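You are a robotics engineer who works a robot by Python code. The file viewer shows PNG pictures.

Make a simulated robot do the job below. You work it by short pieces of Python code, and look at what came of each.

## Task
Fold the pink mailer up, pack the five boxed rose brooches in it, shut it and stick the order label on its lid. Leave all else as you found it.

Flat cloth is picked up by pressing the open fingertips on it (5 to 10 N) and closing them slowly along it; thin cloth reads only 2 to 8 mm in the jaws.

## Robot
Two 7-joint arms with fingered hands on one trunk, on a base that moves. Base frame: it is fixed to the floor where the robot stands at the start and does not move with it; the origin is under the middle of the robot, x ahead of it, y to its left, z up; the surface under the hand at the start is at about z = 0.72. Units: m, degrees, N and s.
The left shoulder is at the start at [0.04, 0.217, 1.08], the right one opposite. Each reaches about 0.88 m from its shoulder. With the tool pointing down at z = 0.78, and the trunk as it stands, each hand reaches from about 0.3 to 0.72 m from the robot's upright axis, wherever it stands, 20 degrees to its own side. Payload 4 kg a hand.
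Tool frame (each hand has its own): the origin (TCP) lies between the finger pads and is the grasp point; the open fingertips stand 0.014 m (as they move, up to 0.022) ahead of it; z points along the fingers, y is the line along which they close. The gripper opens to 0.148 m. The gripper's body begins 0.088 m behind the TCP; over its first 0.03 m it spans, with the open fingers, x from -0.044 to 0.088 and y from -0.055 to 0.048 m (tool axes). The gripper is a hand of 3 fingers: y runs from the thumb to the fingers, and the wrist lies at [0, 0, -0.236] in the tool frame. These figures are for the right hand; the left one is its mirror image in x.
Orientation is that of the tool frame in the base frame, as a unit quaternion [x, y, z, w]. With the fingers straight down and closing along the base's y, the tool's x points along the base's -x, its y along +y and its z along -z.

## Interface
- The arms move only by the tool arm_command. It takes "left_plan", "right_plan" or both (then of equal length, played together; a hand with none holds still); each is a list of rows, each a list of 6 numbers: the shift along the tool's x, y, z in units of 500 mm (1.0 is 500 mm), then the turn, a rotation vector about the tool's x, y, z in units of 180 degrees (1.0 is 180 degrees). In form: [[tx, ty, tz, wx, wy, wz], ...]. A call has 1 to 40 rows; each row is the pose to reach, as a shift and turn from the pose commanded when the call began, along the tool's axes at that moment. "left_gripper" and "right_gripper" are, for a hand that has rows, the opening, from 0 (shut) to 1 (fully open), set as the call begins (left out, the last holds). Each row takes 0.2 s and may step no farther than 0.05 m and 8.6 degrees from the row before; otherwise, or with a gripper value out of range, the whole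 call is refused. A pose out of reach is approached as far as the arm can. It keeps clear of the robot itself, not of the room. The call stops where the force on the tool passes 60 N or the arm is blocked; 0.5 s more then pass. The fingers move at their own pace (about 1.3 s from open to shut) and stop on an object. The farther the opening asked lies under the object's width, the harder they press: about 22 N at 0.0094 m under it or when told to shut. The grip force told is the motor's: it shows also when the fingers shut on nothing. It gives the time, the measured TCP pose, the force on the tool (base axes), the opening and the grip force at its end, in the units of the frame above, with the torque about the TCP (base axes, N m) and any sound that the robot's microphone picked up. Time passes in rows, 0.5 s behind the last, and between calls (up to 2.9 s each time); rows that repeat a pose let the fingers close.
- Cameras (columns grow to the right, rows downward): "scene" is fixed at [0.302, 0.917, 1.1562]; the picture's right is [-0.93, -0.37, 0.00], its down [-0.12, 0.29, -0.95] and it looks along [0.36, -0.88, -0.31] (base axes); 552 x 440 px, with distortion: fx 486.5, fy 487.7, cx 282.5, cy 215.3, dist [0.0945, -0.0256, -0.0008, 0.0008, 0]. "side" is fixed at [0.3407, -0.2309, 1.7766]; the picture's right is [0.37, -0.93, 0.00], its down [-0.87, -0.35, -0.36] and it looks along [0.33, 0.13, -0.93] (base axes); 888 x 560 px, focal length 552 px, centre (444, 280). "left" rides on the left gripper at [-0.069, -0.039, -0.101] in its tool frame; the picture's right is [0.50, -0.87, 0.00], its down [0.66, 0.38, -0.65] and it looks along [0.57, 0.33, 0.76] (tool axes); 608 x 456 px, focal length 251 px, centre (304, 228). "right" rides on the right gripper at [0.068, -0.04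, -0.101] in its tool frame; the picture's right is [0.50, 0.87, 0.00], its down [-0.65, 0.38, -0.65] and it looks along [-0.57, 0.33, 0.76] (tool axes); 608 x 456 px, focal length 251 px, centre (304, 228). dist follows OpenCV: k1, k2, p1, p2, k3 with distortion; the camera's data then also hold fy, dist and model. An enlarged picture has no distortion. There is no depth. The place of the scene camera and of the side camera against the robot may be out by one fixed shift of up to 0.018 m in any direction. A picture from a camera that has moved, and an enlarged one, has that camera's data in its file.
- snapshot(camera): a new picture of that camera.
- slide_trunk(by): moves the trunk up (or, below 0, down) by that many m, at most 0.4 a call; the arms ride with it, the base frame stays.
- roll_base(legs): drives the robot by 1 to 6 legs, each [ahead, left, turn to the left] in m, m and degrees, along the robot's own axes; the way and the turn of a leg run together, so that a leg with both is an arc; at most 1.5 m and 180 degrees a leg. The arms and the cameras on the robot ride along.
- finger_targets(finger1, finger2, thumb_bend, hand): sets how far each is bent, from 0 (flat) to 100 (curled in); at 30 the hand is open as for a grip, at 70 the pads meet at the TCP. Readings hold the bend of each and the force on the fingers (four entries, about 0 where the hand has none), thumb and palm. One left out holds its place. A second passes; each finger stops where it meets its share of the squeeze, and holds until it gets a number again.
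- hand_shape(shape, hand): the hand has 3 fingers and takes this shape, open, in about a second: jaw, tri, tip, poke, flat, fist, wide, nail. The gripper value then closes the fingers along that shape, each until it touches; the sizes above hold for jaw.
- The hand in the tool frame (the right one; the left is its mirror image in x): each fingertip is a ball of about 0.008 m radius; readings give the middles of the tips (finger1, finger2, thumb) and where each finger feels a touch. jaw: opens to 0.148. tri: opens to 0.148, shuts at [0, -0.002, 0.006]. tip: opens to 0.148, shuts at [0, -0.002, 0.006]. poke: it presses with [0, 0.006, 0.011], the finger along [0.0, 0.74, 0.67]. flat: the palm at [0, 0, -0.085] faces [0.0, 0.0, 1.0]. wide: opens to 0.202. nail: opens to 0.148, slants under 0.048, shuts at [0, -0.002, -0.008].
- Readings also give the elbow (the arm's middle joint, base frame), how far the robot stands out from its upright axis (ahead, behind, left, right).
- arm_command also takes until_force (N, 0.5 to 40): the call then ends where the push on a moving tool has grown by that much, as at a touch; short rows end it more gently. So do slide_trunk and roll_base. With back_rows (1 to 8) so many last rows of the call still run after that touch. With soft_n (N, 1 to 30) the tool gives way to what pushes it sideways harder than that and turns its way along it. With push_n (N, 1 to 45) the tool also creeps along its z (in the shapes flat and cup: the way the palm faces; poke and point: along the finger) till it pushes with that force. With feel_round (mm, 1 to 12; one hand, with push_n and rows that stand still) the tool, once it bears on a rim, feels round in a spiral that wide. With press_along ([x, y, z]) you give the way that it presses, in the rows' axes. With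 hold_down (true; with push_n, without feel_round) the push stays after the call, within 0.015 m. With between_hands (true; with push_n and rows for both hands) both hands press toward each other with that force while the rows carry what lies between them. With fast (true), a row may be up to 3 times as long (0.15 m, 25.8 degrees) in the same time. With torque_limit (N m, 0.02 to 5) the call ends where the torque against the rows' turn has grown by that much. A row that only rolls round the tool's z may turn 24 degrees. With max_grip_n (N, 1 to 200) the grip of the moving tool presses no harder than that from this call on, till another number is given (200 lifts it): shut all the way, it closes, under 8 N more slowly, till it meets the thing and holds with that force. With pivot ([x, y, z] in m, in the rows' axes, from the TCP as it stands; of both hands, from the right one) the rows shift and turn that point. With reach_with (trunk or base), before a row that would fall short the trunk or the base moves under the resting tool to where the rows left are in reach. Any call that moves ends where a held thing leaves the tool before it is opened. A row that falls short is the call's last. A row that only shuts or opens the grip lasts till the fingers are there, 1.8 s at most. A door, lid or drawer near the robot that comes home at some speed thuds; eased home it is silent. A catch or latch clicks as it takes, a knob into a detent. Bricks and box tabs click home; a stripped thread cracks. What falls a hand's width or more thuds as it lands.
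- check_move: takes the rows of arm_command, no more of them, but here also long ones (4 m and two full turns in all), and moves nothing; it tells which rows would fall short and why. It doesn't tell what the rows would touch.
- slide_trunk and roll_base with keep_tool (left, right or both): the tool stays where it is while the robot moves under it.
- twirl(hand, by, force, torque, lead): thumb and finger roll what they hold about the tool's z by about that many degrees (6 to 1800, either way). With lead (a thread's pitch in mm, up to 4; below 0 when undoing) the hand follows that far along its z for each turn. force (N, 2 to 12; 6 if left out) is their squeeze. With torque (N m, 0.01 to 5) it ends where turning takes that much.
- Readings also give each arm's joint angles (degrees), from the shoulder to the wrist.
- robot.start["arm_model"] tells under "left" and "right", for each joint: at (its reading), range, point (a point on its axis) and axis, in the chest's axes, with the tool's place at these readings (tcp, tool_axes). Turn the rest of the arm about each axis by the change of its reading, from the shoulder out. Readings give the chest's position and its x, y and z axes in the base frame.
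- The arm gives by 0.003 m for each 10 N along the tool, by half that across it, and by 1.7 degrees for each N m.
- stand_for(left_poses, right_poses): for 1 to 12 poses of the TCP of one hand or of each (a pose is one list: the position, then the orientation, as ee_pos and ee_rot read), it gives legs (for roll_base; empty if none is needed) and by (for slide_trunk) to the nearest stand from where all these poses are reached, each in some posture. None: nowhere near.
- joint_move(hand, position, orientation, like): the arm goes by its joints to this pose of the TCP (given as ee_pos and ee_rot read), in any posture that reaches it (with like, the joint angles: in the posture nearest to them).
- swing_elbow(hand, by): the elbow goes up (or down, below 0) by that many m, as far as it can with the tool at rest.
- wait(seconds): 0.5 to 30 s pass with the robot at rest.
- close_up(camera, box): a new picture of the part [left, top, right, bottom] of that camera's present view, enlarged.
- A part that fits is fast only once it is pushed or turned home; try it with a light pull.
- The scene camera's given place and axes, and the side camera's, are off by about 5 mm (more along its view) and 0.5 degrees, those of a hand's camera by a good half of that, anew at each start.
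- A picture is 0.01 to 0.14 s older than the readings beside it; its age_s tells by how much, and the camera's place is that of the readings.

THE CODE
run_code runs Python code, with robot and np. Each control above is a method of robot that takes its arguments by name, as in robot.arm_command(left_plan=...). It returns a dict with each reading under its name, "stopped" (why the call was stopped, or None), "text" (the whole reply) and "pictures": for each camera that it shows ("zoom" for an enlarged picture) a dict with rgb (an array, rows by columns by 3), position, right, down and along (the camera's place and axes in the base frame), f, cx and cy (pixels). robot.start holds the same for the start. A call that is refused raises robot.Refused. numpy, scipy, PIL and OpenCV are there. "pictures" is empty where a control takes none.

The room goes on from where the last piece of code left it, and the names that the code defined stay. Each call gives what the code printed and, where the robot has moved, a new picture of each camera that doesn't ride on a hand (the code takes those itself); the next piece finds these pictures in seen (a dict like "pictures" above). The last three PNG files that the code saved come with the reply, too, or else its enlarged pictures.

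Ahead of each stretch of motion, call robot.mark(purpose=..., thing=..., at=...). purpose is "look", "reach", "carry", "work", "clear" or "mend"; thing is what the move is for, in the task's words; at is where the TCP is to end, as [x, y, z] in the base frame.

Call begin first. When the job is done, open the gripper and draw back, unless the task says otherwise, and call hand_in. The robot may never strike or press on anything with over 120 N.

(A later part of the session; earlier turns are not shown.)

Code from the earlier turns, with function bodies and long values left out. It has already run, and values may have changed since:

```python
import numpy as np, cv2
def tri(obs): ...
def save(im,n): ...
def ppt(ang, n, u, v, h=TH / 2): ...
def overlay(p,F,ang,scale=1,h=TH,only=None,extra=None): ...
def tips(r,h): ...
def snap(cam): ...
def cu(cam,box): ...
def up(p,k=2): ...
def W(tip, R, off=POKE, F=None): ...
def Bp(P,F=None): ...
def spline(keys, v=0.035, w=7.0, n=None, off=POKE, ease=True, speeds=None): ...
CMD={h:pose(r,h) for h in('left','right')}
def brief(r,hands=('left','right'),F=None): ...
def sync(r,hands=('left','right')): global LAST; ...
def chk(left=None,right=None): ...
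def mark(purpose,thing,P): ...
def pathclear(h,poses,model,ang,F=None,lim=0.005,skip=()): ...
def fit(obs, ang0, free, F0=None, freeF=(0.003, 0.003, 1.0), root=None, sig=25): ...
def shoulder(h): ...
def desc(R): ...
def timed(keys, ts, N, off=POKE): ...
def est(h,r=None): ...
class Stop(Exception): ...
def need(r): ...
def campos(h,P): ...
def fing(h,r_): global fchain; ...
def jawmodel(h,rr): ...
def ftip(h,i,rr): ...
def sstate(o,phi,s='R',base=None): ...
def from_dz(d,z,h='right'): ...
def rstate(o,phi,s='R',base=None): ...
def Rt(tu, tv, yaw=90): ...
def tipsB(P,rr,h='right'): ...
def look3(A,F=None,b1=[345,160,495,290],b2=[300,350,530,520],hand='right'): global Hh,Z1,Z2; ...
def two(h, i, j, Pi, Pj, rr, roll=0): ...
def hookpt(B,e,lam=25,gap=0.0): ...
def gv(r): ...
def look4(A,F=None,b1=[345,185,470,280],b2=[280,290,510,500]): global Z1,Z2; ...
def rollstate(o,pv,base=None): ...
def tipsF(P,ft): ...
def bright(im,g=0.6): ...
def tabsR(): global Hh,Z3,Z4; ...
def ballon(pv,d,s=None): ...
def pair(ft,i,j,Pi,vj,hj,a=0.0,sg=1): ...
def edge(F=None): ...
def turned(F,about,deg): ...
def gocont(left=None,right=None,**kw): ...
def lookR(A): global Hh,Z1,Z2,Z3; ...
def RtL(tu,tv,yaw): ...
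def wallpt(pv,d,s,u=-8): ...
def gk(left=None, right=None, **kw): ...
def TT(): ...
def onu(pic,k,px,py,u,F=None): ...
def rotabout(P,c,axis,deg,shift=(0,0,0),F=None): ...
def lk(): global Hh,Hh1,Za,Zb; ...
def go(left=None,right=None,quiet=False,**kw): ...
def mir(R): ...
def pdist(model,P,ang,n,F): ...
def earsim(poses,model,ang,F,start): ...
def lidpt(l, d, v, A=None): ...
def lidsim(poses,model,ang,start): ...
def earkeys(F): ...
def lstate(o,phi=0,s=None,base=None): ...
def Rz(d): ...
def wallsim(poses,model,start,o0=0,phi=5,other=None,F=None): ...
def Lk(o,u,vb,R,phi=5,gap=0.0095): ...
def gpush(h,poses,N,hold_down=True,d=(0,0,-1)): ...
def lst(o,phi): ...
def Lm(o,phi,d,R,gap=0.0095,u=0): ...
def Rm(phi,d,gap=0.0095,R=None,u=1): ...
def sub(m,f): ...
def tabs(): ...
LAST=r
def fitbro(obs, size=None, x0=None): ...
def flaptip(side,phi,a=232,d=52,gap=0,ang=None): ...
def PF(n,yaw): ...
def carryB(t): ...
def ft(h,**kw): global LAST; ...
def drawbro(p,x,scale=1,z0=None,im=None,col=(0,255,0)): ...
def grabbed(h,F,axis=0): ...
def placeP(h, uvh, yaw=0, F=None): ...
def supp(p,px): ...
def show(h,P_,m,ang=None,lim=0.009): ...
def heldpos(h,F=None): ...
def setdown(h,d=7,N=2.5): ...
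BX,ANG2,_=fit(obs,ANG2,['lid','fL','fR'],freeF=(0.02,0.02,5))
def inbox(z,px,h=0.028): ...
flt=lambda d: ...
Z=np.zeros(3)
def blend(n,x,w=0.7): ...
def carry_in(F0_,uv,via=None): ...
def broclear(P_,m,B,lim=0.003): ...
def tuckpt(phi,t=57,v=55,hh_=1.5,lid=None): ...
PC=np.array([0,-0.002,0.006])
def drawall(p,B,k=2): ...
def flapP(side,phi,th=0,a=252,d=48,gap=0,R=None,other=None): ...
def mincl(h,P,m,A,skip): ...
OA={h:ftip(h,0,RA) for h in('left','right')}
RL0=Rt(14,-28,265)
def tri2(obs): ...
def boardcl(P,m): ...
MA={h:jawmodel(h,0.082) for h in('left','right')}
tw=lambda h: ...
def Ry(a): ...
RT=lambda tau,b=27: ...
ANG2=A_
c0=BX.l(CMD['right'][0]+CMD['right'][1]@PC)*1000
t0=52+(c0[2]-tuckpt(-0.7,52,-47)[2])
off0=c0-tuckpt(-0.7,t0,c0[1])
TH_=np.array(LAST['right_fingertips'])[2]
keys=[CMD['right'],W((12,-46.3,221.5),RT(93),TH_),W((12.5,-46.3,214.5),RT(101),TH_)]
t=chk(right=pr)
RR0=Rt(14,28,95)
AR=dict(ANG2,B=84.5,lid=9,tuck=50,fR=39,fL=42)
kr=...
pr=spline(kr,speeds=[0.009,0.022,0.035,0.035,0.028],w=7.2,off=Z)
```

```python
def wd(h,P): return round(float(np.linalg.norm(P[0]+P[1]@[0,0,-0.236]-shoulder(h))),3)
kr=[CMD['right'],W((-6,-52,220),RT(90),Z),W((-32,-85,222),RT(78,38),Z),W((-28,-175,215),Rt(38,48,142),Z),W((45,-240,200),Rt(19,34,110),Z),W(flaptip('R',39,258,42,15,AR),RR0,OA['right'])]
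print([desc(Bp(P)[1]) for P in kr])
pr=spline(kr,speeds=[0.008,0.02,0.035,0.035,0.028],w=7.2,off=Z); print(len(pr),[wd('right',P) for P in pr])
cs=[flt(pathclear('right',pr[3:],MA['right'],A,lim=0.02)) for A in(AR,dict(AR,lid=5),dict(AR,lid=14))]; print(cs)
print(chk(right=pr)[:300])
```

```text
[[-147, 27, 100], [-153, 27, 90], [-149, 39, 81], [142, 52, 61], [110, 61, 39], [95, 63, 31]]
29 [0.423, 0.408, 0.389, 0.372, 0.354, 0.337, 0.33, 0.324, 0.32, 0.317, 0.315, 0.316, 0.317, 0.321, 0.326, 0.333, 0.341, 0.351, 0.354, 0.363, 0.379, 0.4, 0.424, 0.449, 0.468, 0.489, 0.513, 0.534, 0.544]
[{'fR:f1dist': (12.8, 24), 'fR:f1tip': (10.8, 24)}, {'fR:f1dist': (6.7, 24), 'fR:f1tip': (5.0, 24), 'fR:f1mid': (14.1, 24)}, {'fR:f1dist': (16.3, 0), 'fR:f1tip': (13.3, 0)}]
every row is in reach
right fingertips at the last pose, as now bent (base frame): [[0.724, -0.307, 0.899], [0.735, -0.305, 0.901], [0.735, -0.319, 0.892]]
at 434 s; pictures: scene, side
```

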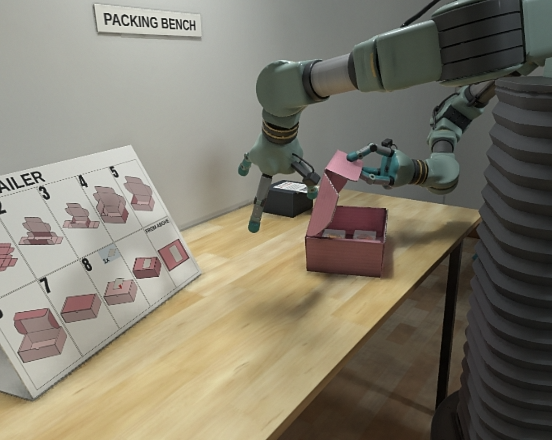

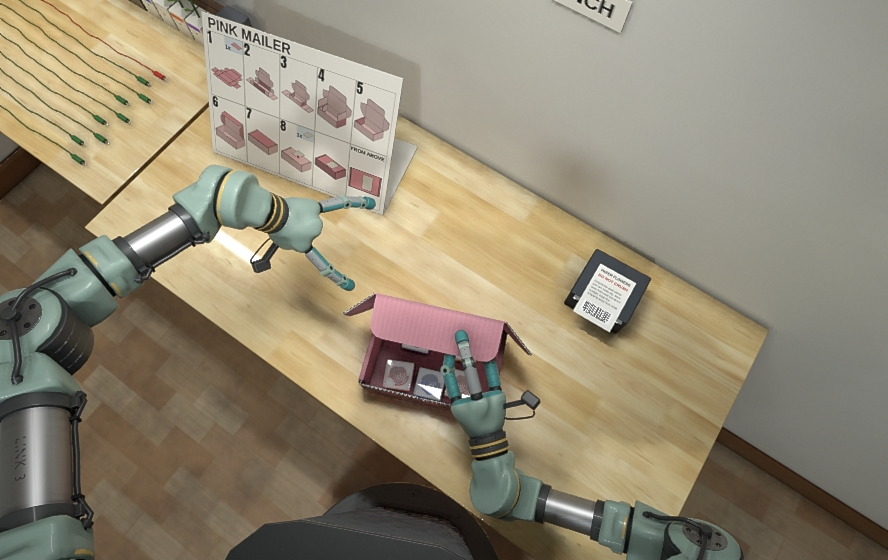

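```python
kr[4]=W((45,-253,200),Rt(19,34,110),Z); kr[5]=W(flaptip('R',39,258,42,17,AR),RR0,OA['right'])
pr=spline(kr,speeds=[0.008,0.02,0.035,0.035,0.028],w=7.2,off=Z)
mark('reach','right lid flap of the pink mailer',pr[-1])
r=gk(right=pr,right_gripper=1.0); TT()
z=cu('side',[300,200,560,420]); save(overlay(z,BX,AR,1.5,only=('fL','lid','fR','F','tuck')),'a.png')
z2=cu('scene',[230,80,450,290]); save(overlay(z2,BX,AR,2,only=('fL','lid','oL','tuck')),'c.png')
```

```text
t 441.2 stopped: None chest z 1.226
  left thumb [150.4 268.  147.8] tcp [137.9 197.7 189.3] F [ 0.5  0.3 -0.7] ff [0.0, 0.0, 0.1, 0.0, 0.1, 0.0] q [80, 37, -94, 71, -91, 62, 91] w 0.1475 err 2.3 0.1
  right thumb [ 158.8 -267.5  142.4] tcp [ 146.5 -197.8  183.4] F [-0.  -0.9 -0.8] ff [0.1, 0.1, 0.0, 0.1, 0.0, 0.0] q [93, 42, -120, 77, 133, -44, -61] w 0.1471 err 6.0 0.6
  > right joints allow a turn about the tool's z of: [250.0, -120.0]
left [[65.0, 159.0, 183.5], [201.7, 158.7, 220.8], [150.4, 268.0, 147.8]] [30.0, 30.0, 30.0]
right [[75.3, -160.5, 177.5], [210.4, -157.3, 215.3], [158.8, -267.5, 142.4]] [30.0, 30.0, 30.0]
at 441 s; pictures: scene, side, a.png, c.png
```

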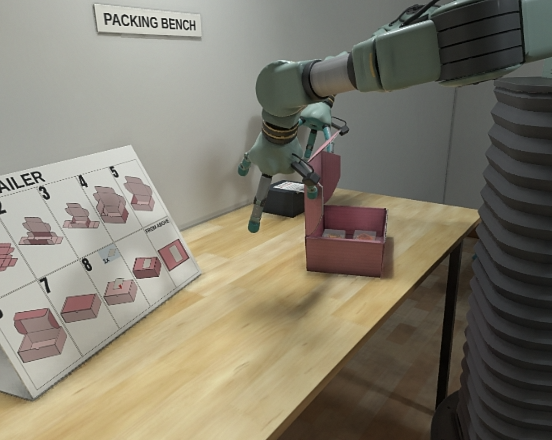

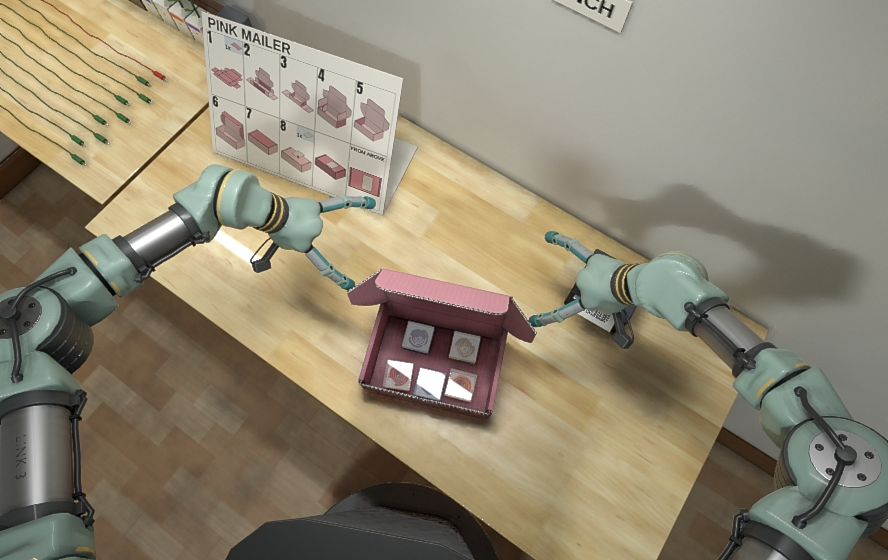

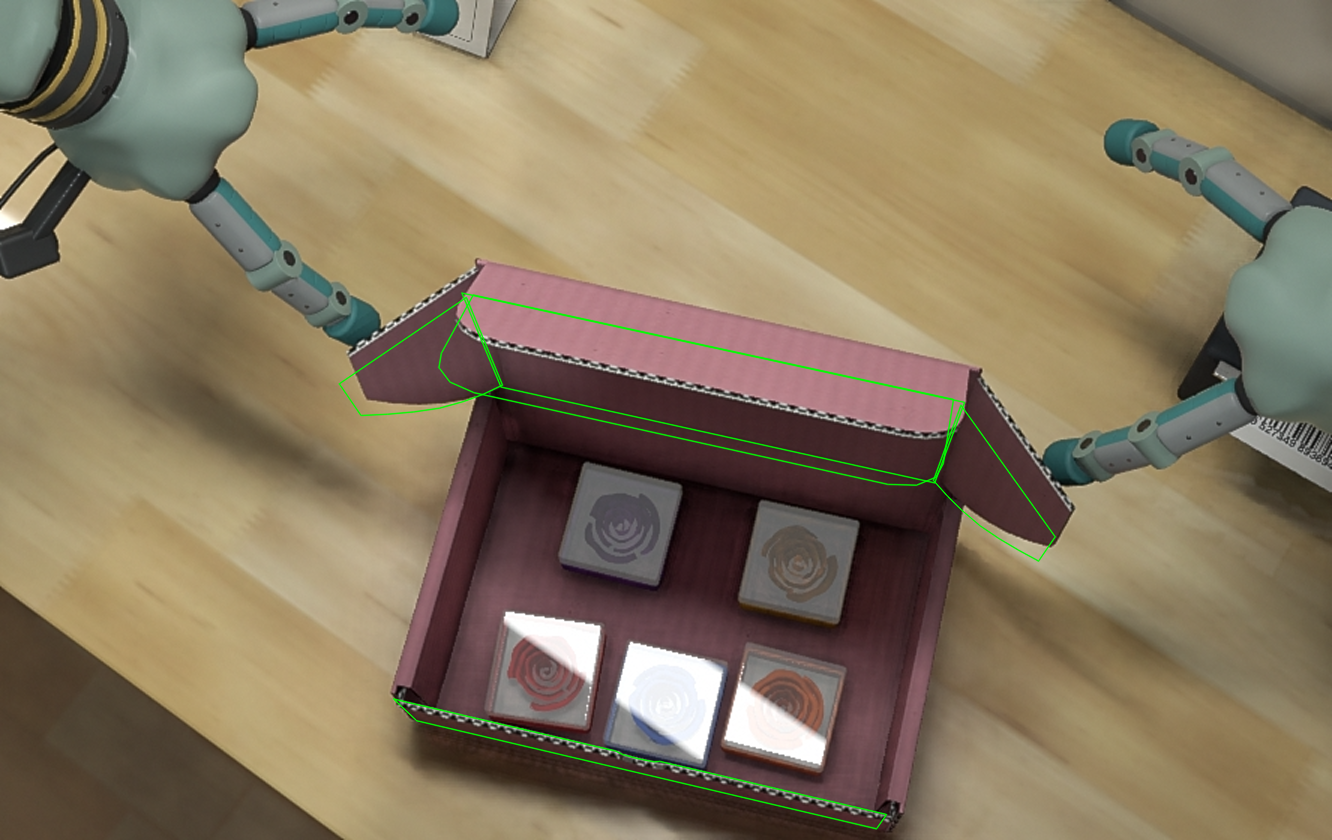

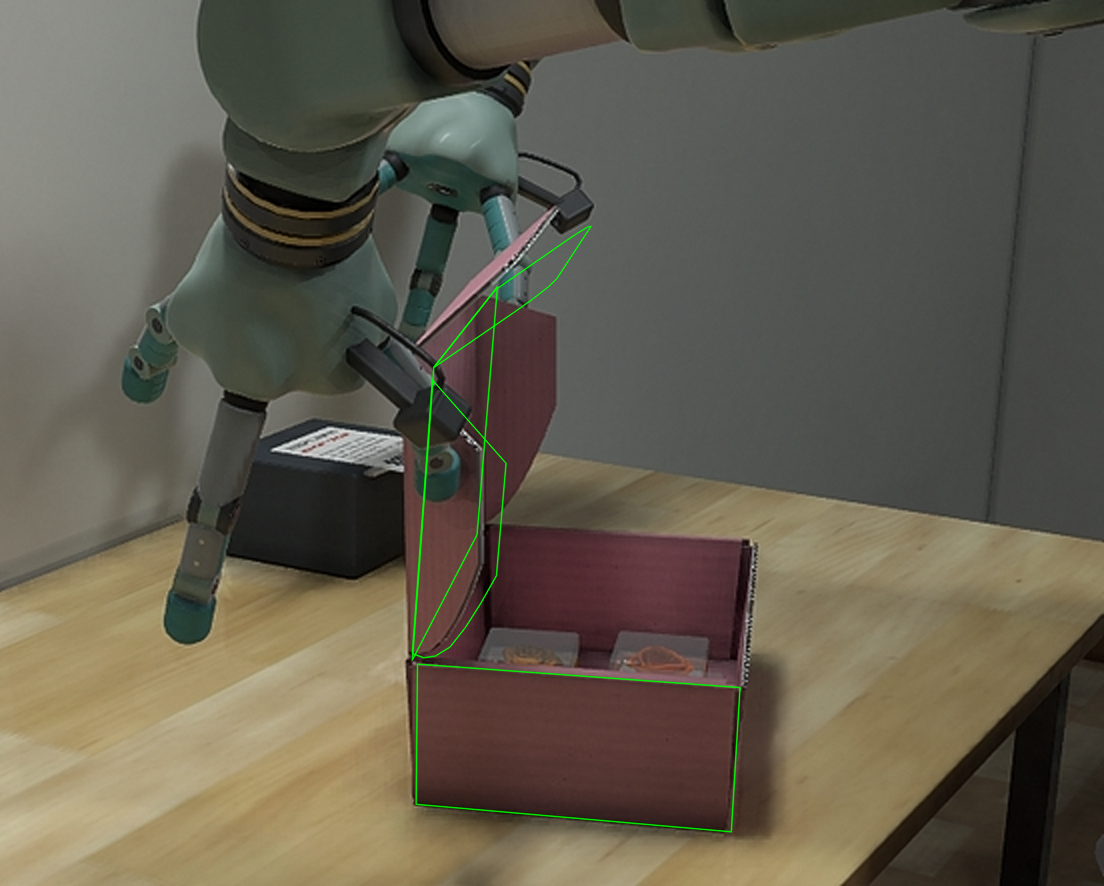

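```python
obs=[(z,1.5,'lid',298.5,108.7,1.5,479,262),(z,1.5,'lid',298.5,-108.7,1.5,979,370),(z,1.5,'fL',268.7,174,1.5,351,353),(z,1.5,'fR',268.7,-174,1.5,1072,509),(z,1.5,'F',-150.6,117,1.5,396,696),(z,1.5,'F',-150.6,-117,1.5,888,815),(z,1.5,'tuck',366.5,0,1.5,701,388),(z2,2,'fL',268.7,174,1.5,481,449),(z2,2,'fR',268.7,-174,1.5,556,317),(z2,2,'lid',150,108.7,1.5,408,661)]
F_,A_,_=fit(obs,dict(ANG2,tuck=45),['B','lid','fL','fR','tuck'])
pl_=snap('left'); pr_=snap('right')
save(overlay(pl_,F_,A_,2,h=0.0015,only=('fL','lid','fR','F','tuck','oL')),'a.png'); save(overlay(pr_,F_,A_,2,h=0.0015,only=('fL','lid','fR','F','tuck','oR')),'b.png')
```

```text
shift [ 2.2 -2.1  0. ] turn -0.55 {'B': 86.6, 'lid': 1.2, 'fR': 37.9, 'F': 87.5, 'eFR': 90.0, 'eBR': 90.0, 'eFL': 90.0, 'eBL': 90.0, 'oR': 90.0, 'sR': 82.0, 'iR': 98.0, 'oL': 90.0, 'sL': 80.0, 'iL': 100.0, 'fL': 43.4, 'tuck': 49.5} res mm [-0.1, -1.4, -0.4, 0.6, 0.2, 0.7, -0.3, 0.4, 0.7, -0.1, 0.5, 0.5, -1.7, -0.2, -0.7, 0.6, -1.0, 1.0, 0.7, -1.9]
at 441 s; pictures: a.png, b.png
```

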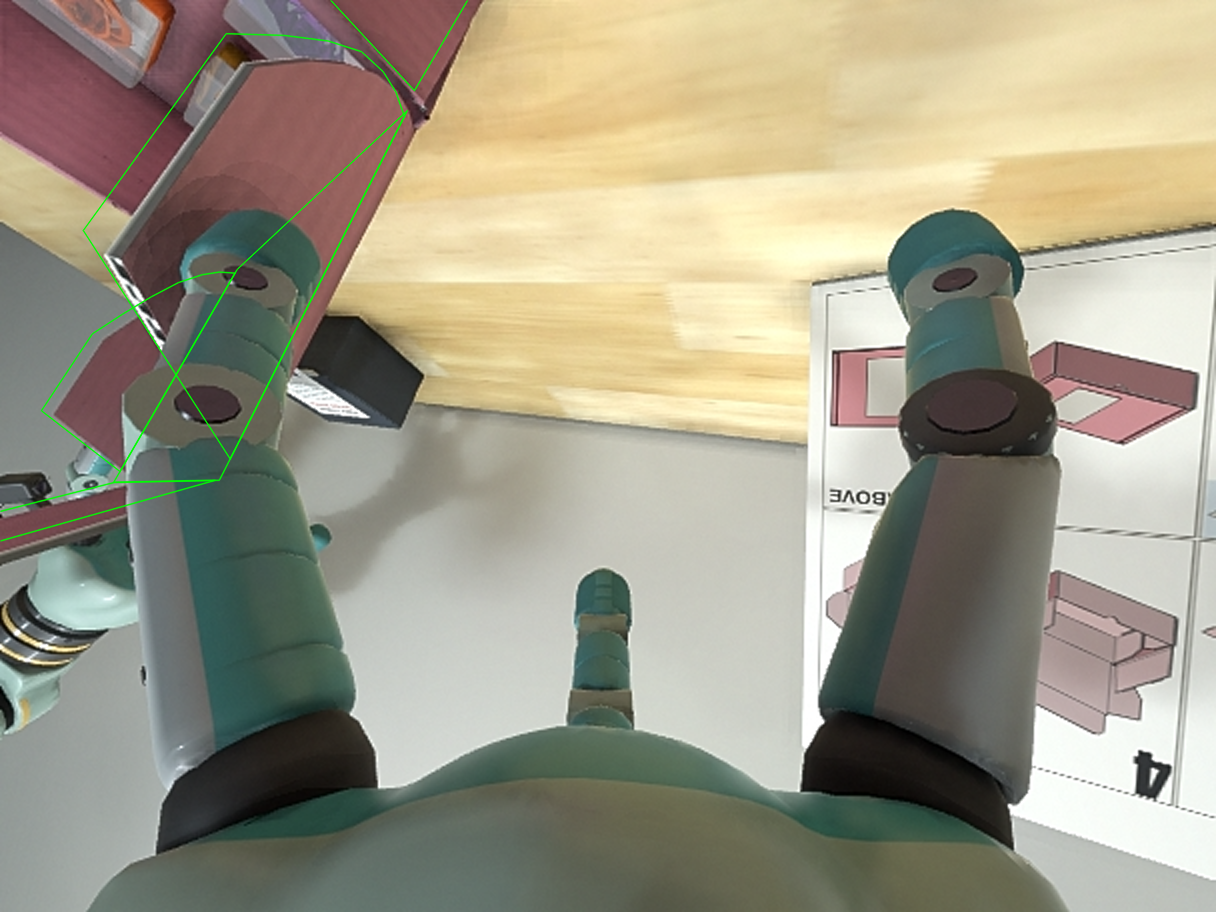

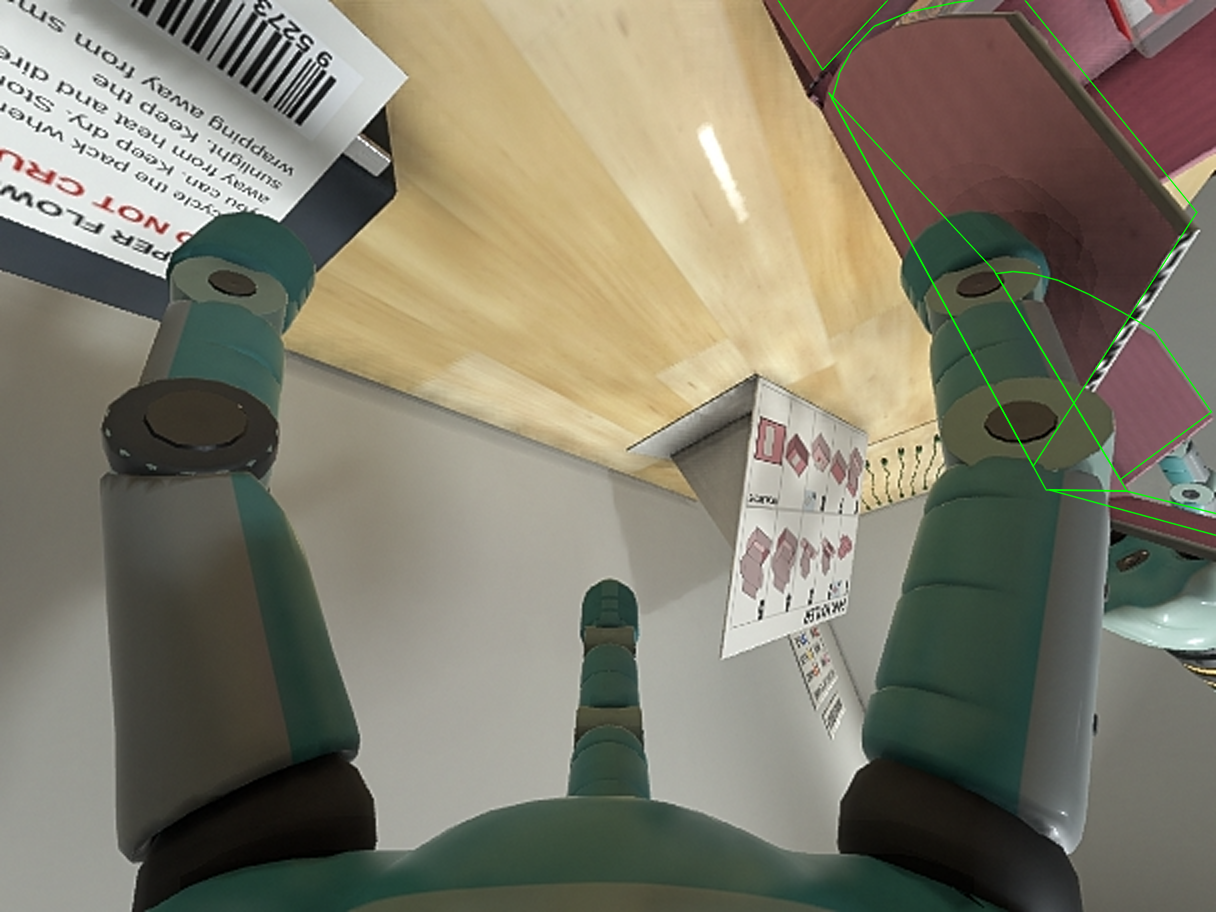

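```python
obs2=[(pl_,2,'fL',268.7,174,1.5,109,258),(pl_,2,'fL',215,174,1.5,246,65),(pl_,2,'fR',268.7,-174,1.5,56,414),(pr_,2,'fR',268.7,-174,1.5,1197,232),(pr_,2,'fR',215,-174,1.5,1018,14),(pr_,2,'fL',268.7,174,1.5,1211,414)]
F2,A2,_=fit(obs2+obs[:2]+obs[4:6],A_,['B','lid','fL','fR'])
print((BX.l(tri([(pl_,109/2,258/2),(pr_,1211/2,414/2),(z,351/1.5,353/1.5)])[0])*1000).round(1),(BX.l(F2.w(ppt(A2,'fL',.2687,.174)))*1000).round(1))
print((BX.l(tri([(pl_,56/2,414/2),(pr_,1197/2,232/2),(z,1072/1.5,509/1.5)])[0])*1000).round(1),(BX.l(F2.w(ppt(A2,'fR',.2687,-.174)))*1000).round(1))
save(overlay(pl_,F2,A2,2,h=0.0015,only=('fL','lid','fR','F','tuck','oL')),'a.png'); save(overlay(pr_,F2,A2,2,h=0.0015,only=('fL','lid','fR','F','tuck','oR')),'b.png')
```

```text
shift [ 2.2 -1.7  0. ] turn -0.49 {'B': 86.8, 'lid': 0.4, 'fR': 37.0, 'F': 87.5, 'eFR': 90.0, 'eBR': 90.0, 'eFL': 90.0, 'eBL': 90.0, 'oR': 90.0, 'sR': 82.0, 'iR': 98.0, 'oL': 90.0, 'sL': 80.0, 'iL': 100.0, 'fL': 40.6, 'tuck': 49.5} res mm [-0.2, -3.0, -0.6, -5.1, -5.8, -0.5, -2.8, -1.2, -1.1, -1.7, -4.3, 1.1, -0.2, -2.7, -0.6, -1.0, 0.3, -0.1, 0.2, 0.3]
[ 45.9 153.4 196.7] [ 47.4 156.2 195.7]
[  48.2 -162.4  195.7] [  47.9 -162.9  195.6]
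at 441 s; pictures: a.png, b.png
```

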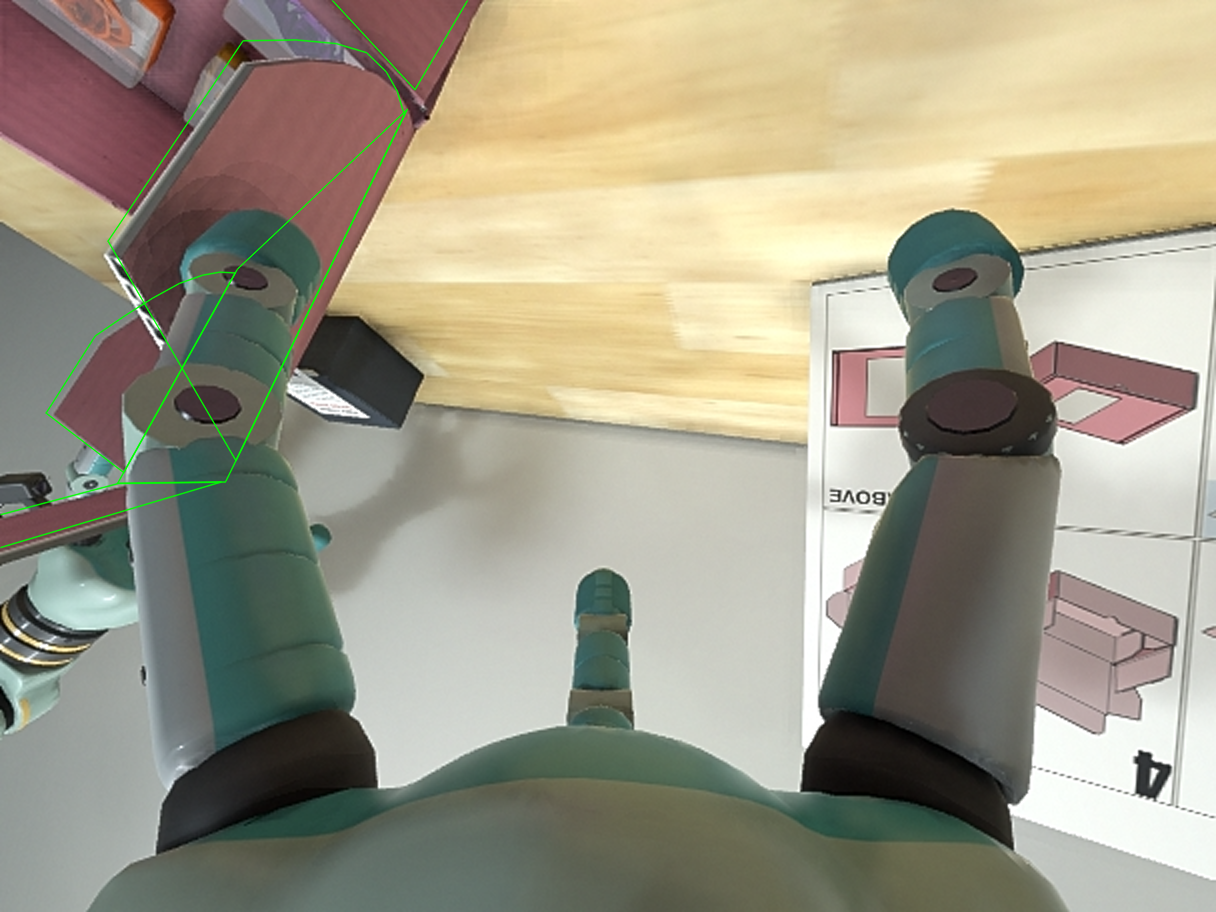

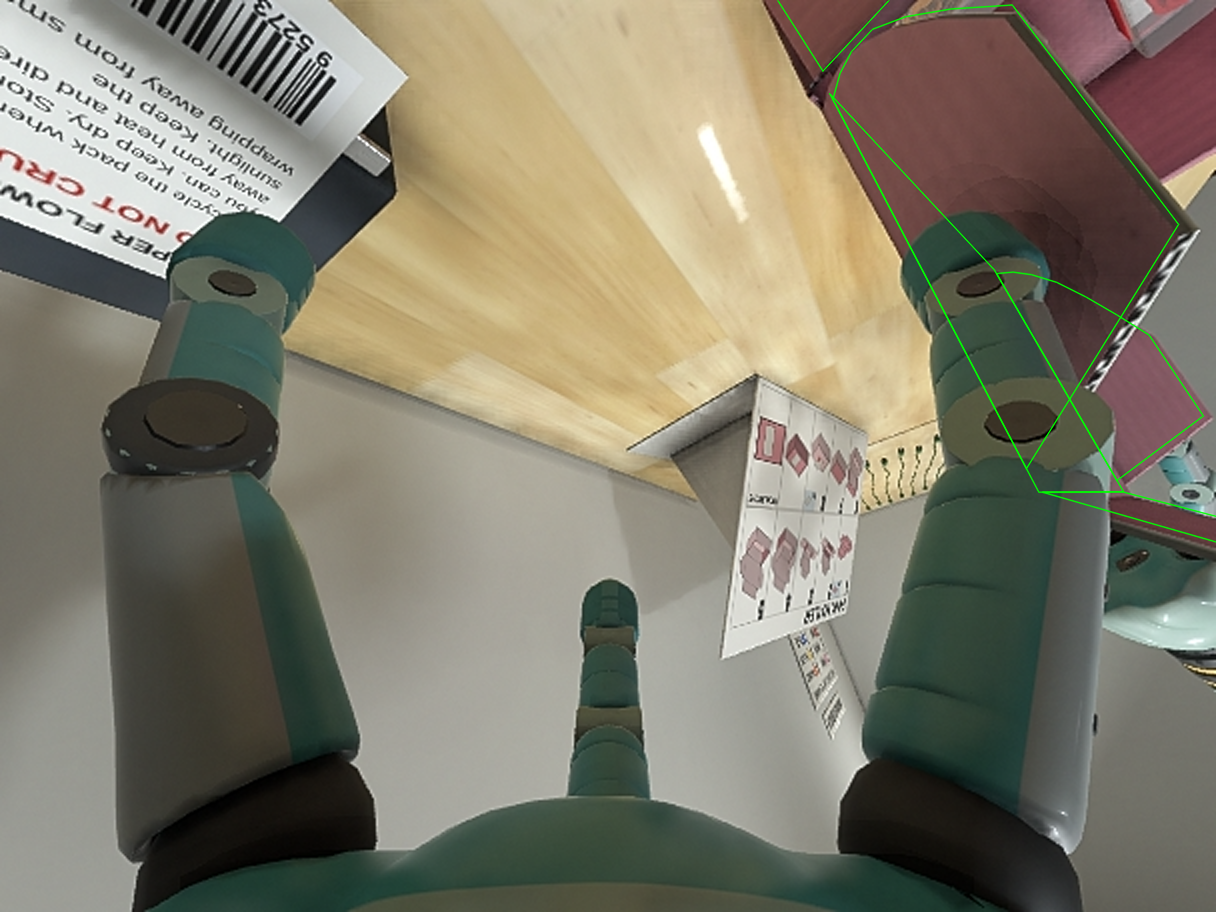

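```python
BX=F2; ANG2=dict(A2,fL=42,fR=38,lid=0.8); sync(LAST)
def sq(side,phi,th,gap=0,a=258,d=40,R=None):
    h='left' if side=='L' else 'right'
    return W(flaptip(side,phi,a,d,gap,dict(ANG2,lid=th)),(RL0 if side=='L' else RR0) if R is None else R,OA[h])
seq=[(42,1,1),(58,3,0),(76,5,-0.5),(94,7,-1.5)]
N=11
pl=timed([CMD['left']]+[sq('L',*s) for s in seq],[0,3,5.5,8,11],N,off=OA['left'])
pr=timed([CMD['right']]+[sq('R',s[0]-(3 if i==0 else 0),*s[1:]) for i,s in enumerate(seq)],[0,3,5.5,8,11],N,off=OA['right'])
print(tipsB(pl[-1],0.082,'left'),tipsB(pr[-1],0.082)); t=chk(pl,pr); print(t[:40])
if t.startswith('every'):
    mark('work','side flaps of the pink mailer',pl[-1])
    r=gk(pl,pr); TT()
    AQ=dict(ANG2,lid=7,fL=94,fR=94)
    z=cu('side',[330,240,560,430]); save(overlay(z,BX,AQ,1.5,h=0.0015,only=('fL','lid','fR','F','tuck')),'a.png')
    pl_=snap('left'); pr_=snap('right'); save(np.hstack([overlay(p,BX,AQ,1.5,h=0.0015,only=('fL','lid','fR','oL','oR')) for p in(pl_,pr_)]),'b.png')
```

```text
[[33, 114, 180], [170, 112, 219], [119, 222, 145]] [[33, -114, 180], [170, -112, 219], [119, -222, 145]]
every row is in reach
left fingertips at
t 444.0 stopped: None chest z 1.2278
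  left thumb [119.5 223.2 142.8] tcp [105.8 153.2 184.5] F [0.4 5.9 3.2] ff [6.1, 0.1, 0.0, 0.0, 0.1, 0.0] q [80, 37, -95, 82, -97, 58, 104] w 0.1475 err 2.2 0.4
  right thumb [ 118.8 -223.9  147.5] tcp [ 105.4 -154.2  188.3] F [-0.5 -3.4  1.2] ff [4.1, 0.1, 0.0, 0.0, 0.0, 0.0] q [97, 41, -124, 91, 118, -36, -46] w 0.1466 err 2.8 0.7
  > left joints allow a turn about the tool's z of: [270.0, -70.0]
  > right joints allow a turn about the tool's z of: [240.0, -140.0]
  + left_touch [[-0.0744, 0.0456, 0.0119], None, None]
  + right_touch [[0.0752, 0.0458, 0.0118], None, None]
left [[32.1, 119.4, 176.7], [168.8, 113.3, 216.3], [119.5, 223.2, 142.8]] [30.0, 30.0, 30.0]
right [[31.6, -119.4, 181.1], [168.6, -112.8, 220.3], [118.8, -223.9, 147.5]] [30.0, 30.0, 30.0]
at 444 s; pictures: scene, side, a.png, b.png
```

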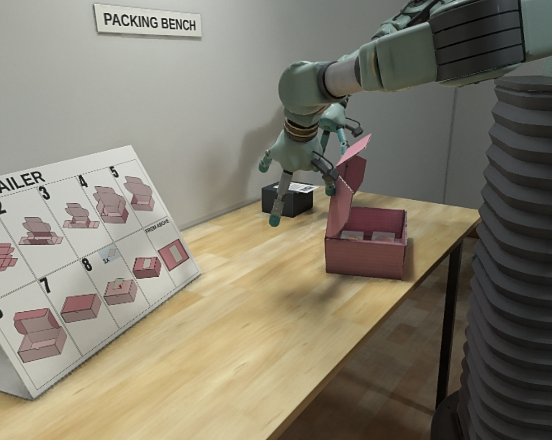

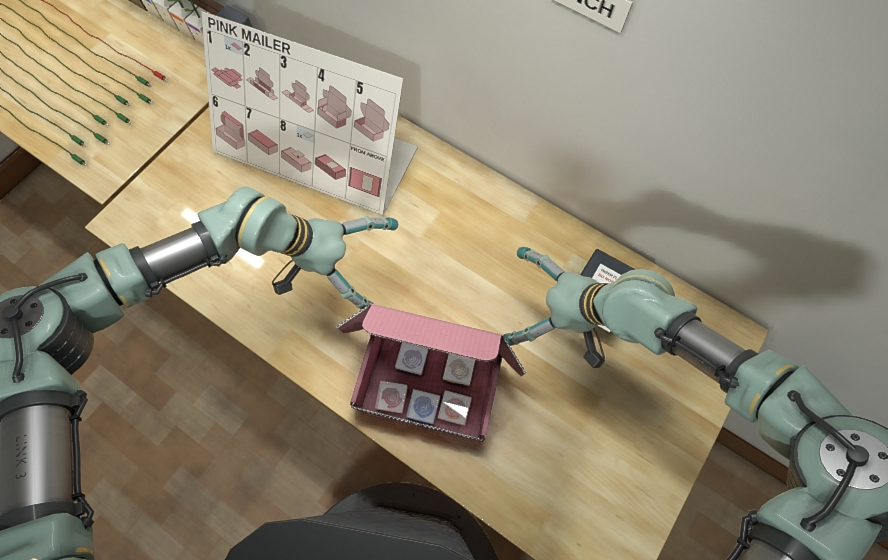

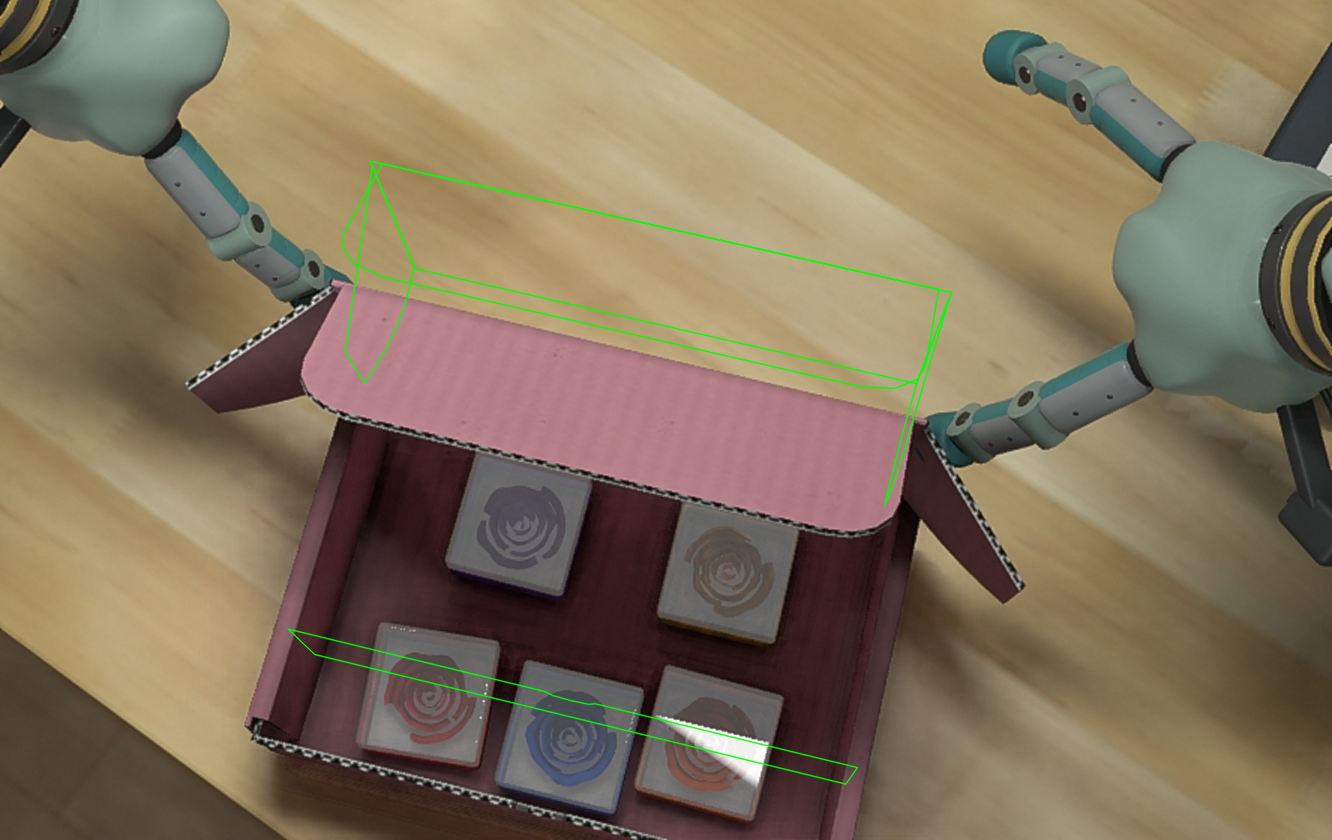

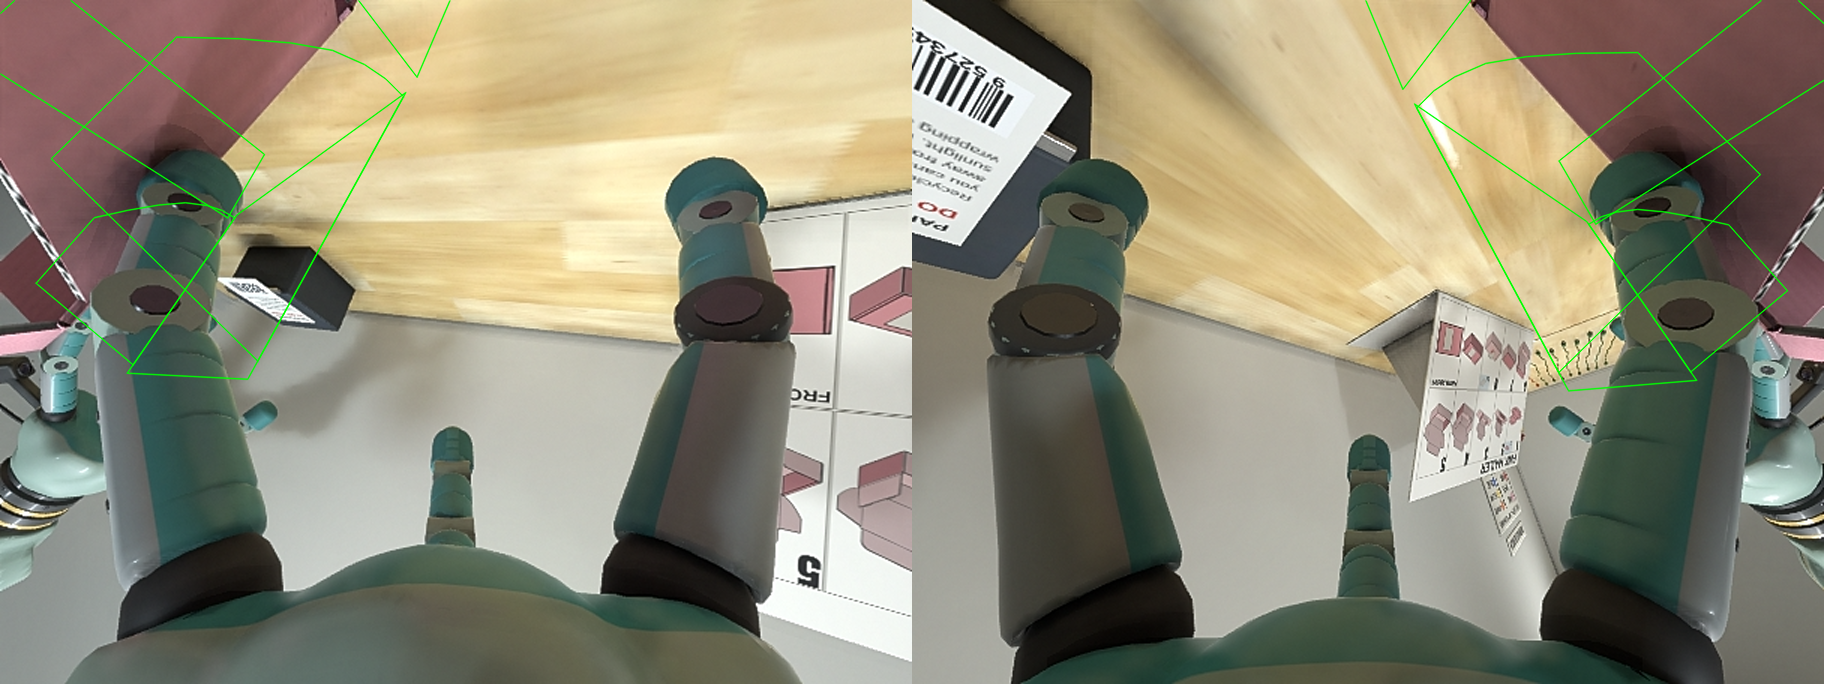

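```python
r=robot.wait(seconds=1.0); sync(r); brief(r)
z=cu('side',[310,260,560,460]); save(up(z,1.5),'a.png')
z2=cu('scene',[260,110,450,300]); save(up(z2,2),'c.png')
```

```text
t 445.0 stopped: None chest z 1.2278
  left thumb [120.8 223.7 144.3] tcp [106.8 153.7 185.8] F [1.4 6.6 0.5] ff [7.5, 0.0, 0.0, 0.0, 0.1, 0.0] q [80, 37, -95, 82, -97, 58, 104] w 0.1476 err 0.0 0.0
  right thumb [ 119.8 -224.7  147. ] tcp [ 105.9 -155.1  187.7] F [ 0.1 -6.2  1. ] ff [5.7, 0.1, 0.0, 0.0, 0.0, 0.0] q [97, 42, -124, 91, 118, -36, -46] w 0.1469 err 0.0 0.0
  + left_mean force [-0.42, 6.18, 1.1]
  + left_touch [[-0.0752, 0.0464, 0.0119], None, None]
  + right_mean force [0.27, -4.64, 0.72]
  + right_touch [[0.075, 0.047, 0.0119], None, None]
at 445 s; pictures: scene, side, a.png, c.png
```

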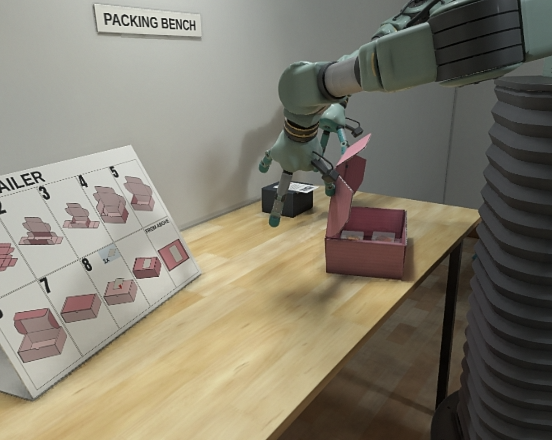

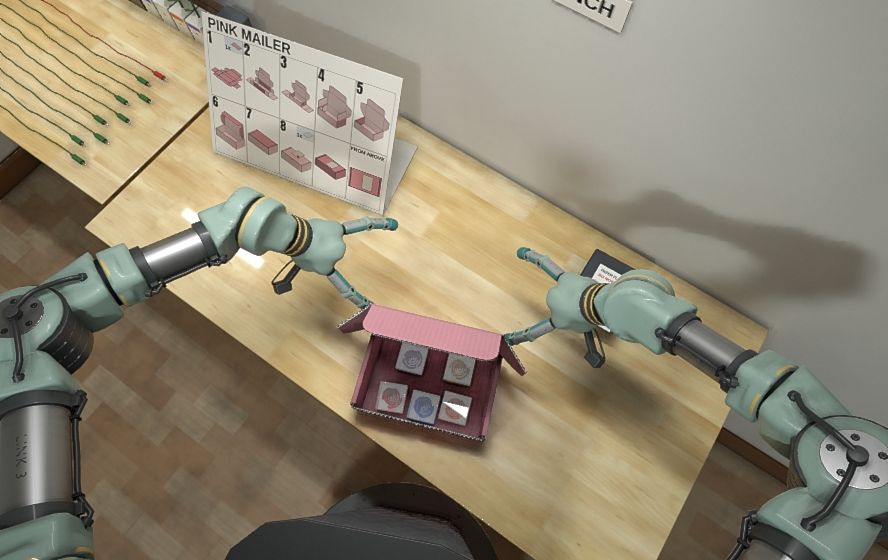

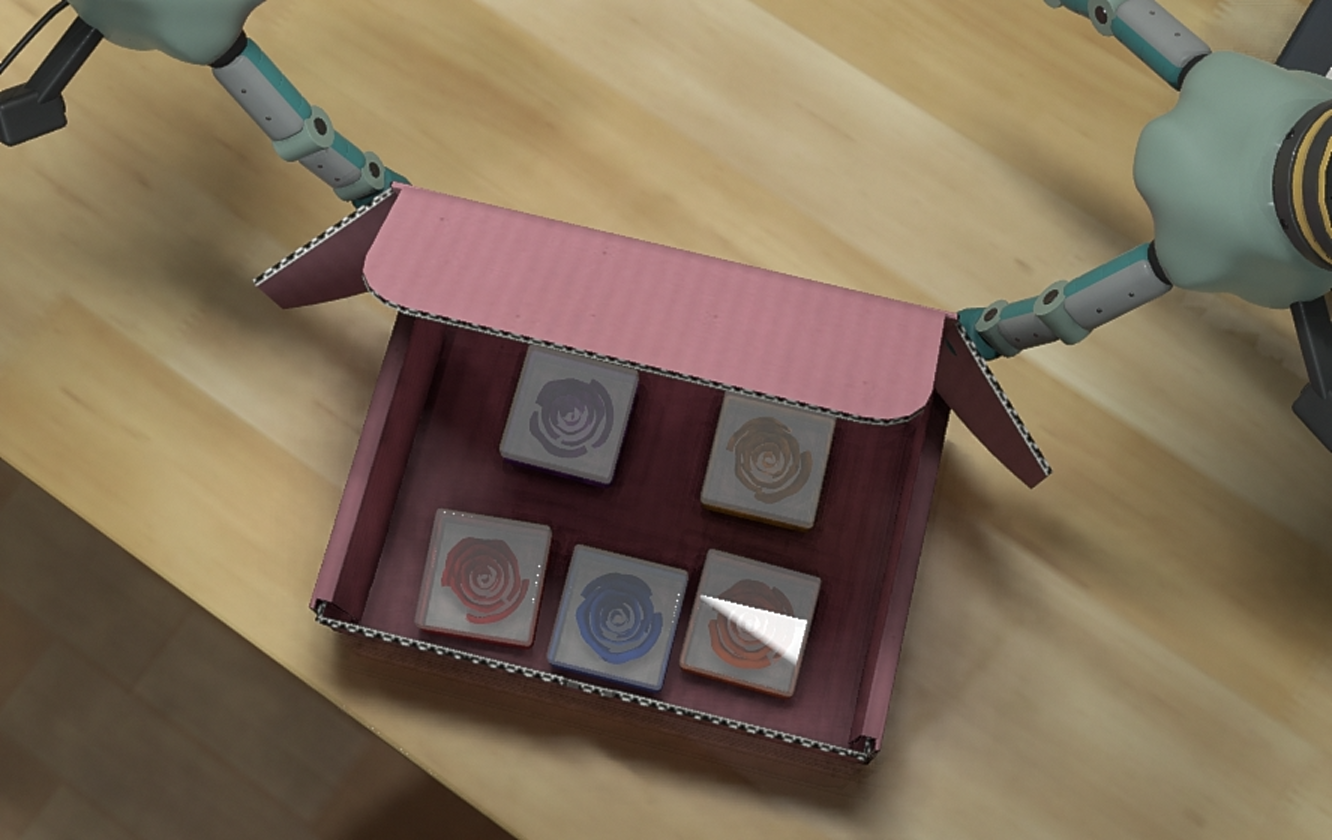

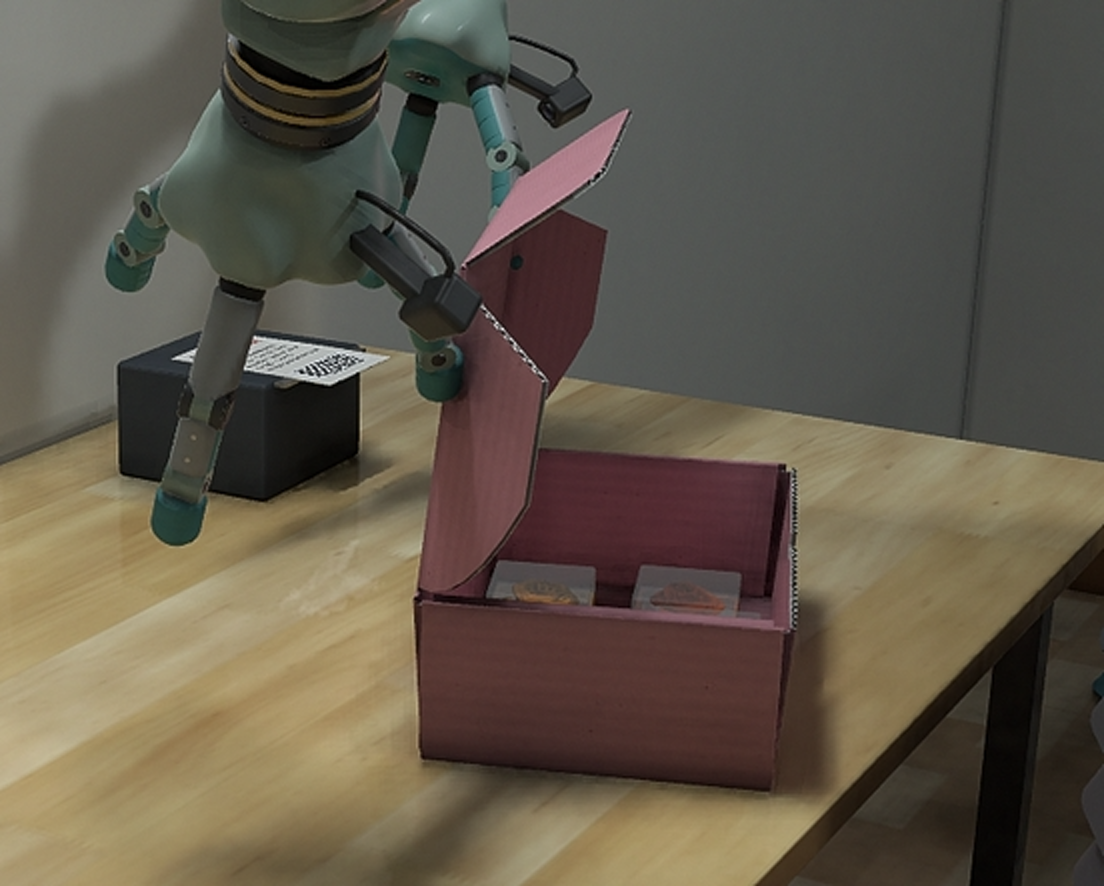

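```python
obs=[(z,1.5,'lid',298.5,108.7,1.5,394,184),(z,1.5,'lid',298.5,-108.7,1.5,957,315),(z,1.5,'fL',268.7,174,1.5,254,282),(z,1.5,'fR',268.7,-174,1.5,1051,472),(z,1.5,'F',-150.6,117,1.5,317,618),(z,1.5,'F',-150.6,-117,1.5,871,759),(z2,2,'fL',268.7,174,1.5,547,381),(z2,2,'fR',268.7,-174,1.5,607,231),(z2,2,'lid',150,108.7,1.5,418,596),(z2,2,'lid',298.5,108.7,1.5,463,266),(z2,2,'base',76.3,120,0,421,758),(z2,2,'base',-76.3,120,0,773,791)]
F3,A3,_=fit(obs,ANG2,['B','lid','fL','fR'],freeF=(0.05,0.05,10))
print('tips',[(F3.l(tips(LAST,h)[0])*1000).round(1) for h in('left','right')],'hinge',(ppt(A3,'lid',0.253,0.1087)*1000).round(1),edge(F3))
save(overlay(z,F3,A3,1.5,h=0.0015,only=('fL','lid','fR','F','tuck')),'a.png')
print(LAST['stands out'] if 'stands out' in LAST else [k for k in LAST])
```

```text
shift [-45.2  -0.7   0. ] turn -0.27 {'B': 86.1, 'lid': 9.4, 'fR': 42.7, 'F': 87.5, 'eFR': 90.0, 'eBR': 90.0, 'eFL': 90.0, 'eBL': 90.0, 'oR': 90.0, 'sR': 82.0, 'iR': 98.0, 'oL': 90.0, 'sL': 80.0, 'iL': 100.0, 'fL': 42.8, 'tuck': 49.5} res mm [0.2, 0.2, -0.3, 0.7, 1.1, 0.2, -0.4, 0.5, 0.8, -0.1, -1.4, -1.0, -0.8, 0.4, -1.4, 0.2, 1.7, -0.9, -0.5, 2.1, 2.1, 0.5, -0.3, 0.2]
tips [array([ 79. , 118.7, 178.4]), array([  79.2, -117.7,  180.6])] hinge [ 71.6 108.7 177.6] [-176, -136, -96, -50]
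[0.68, 0.276, 0.484, 0.521]
at 445 s; pictures: a.png
```

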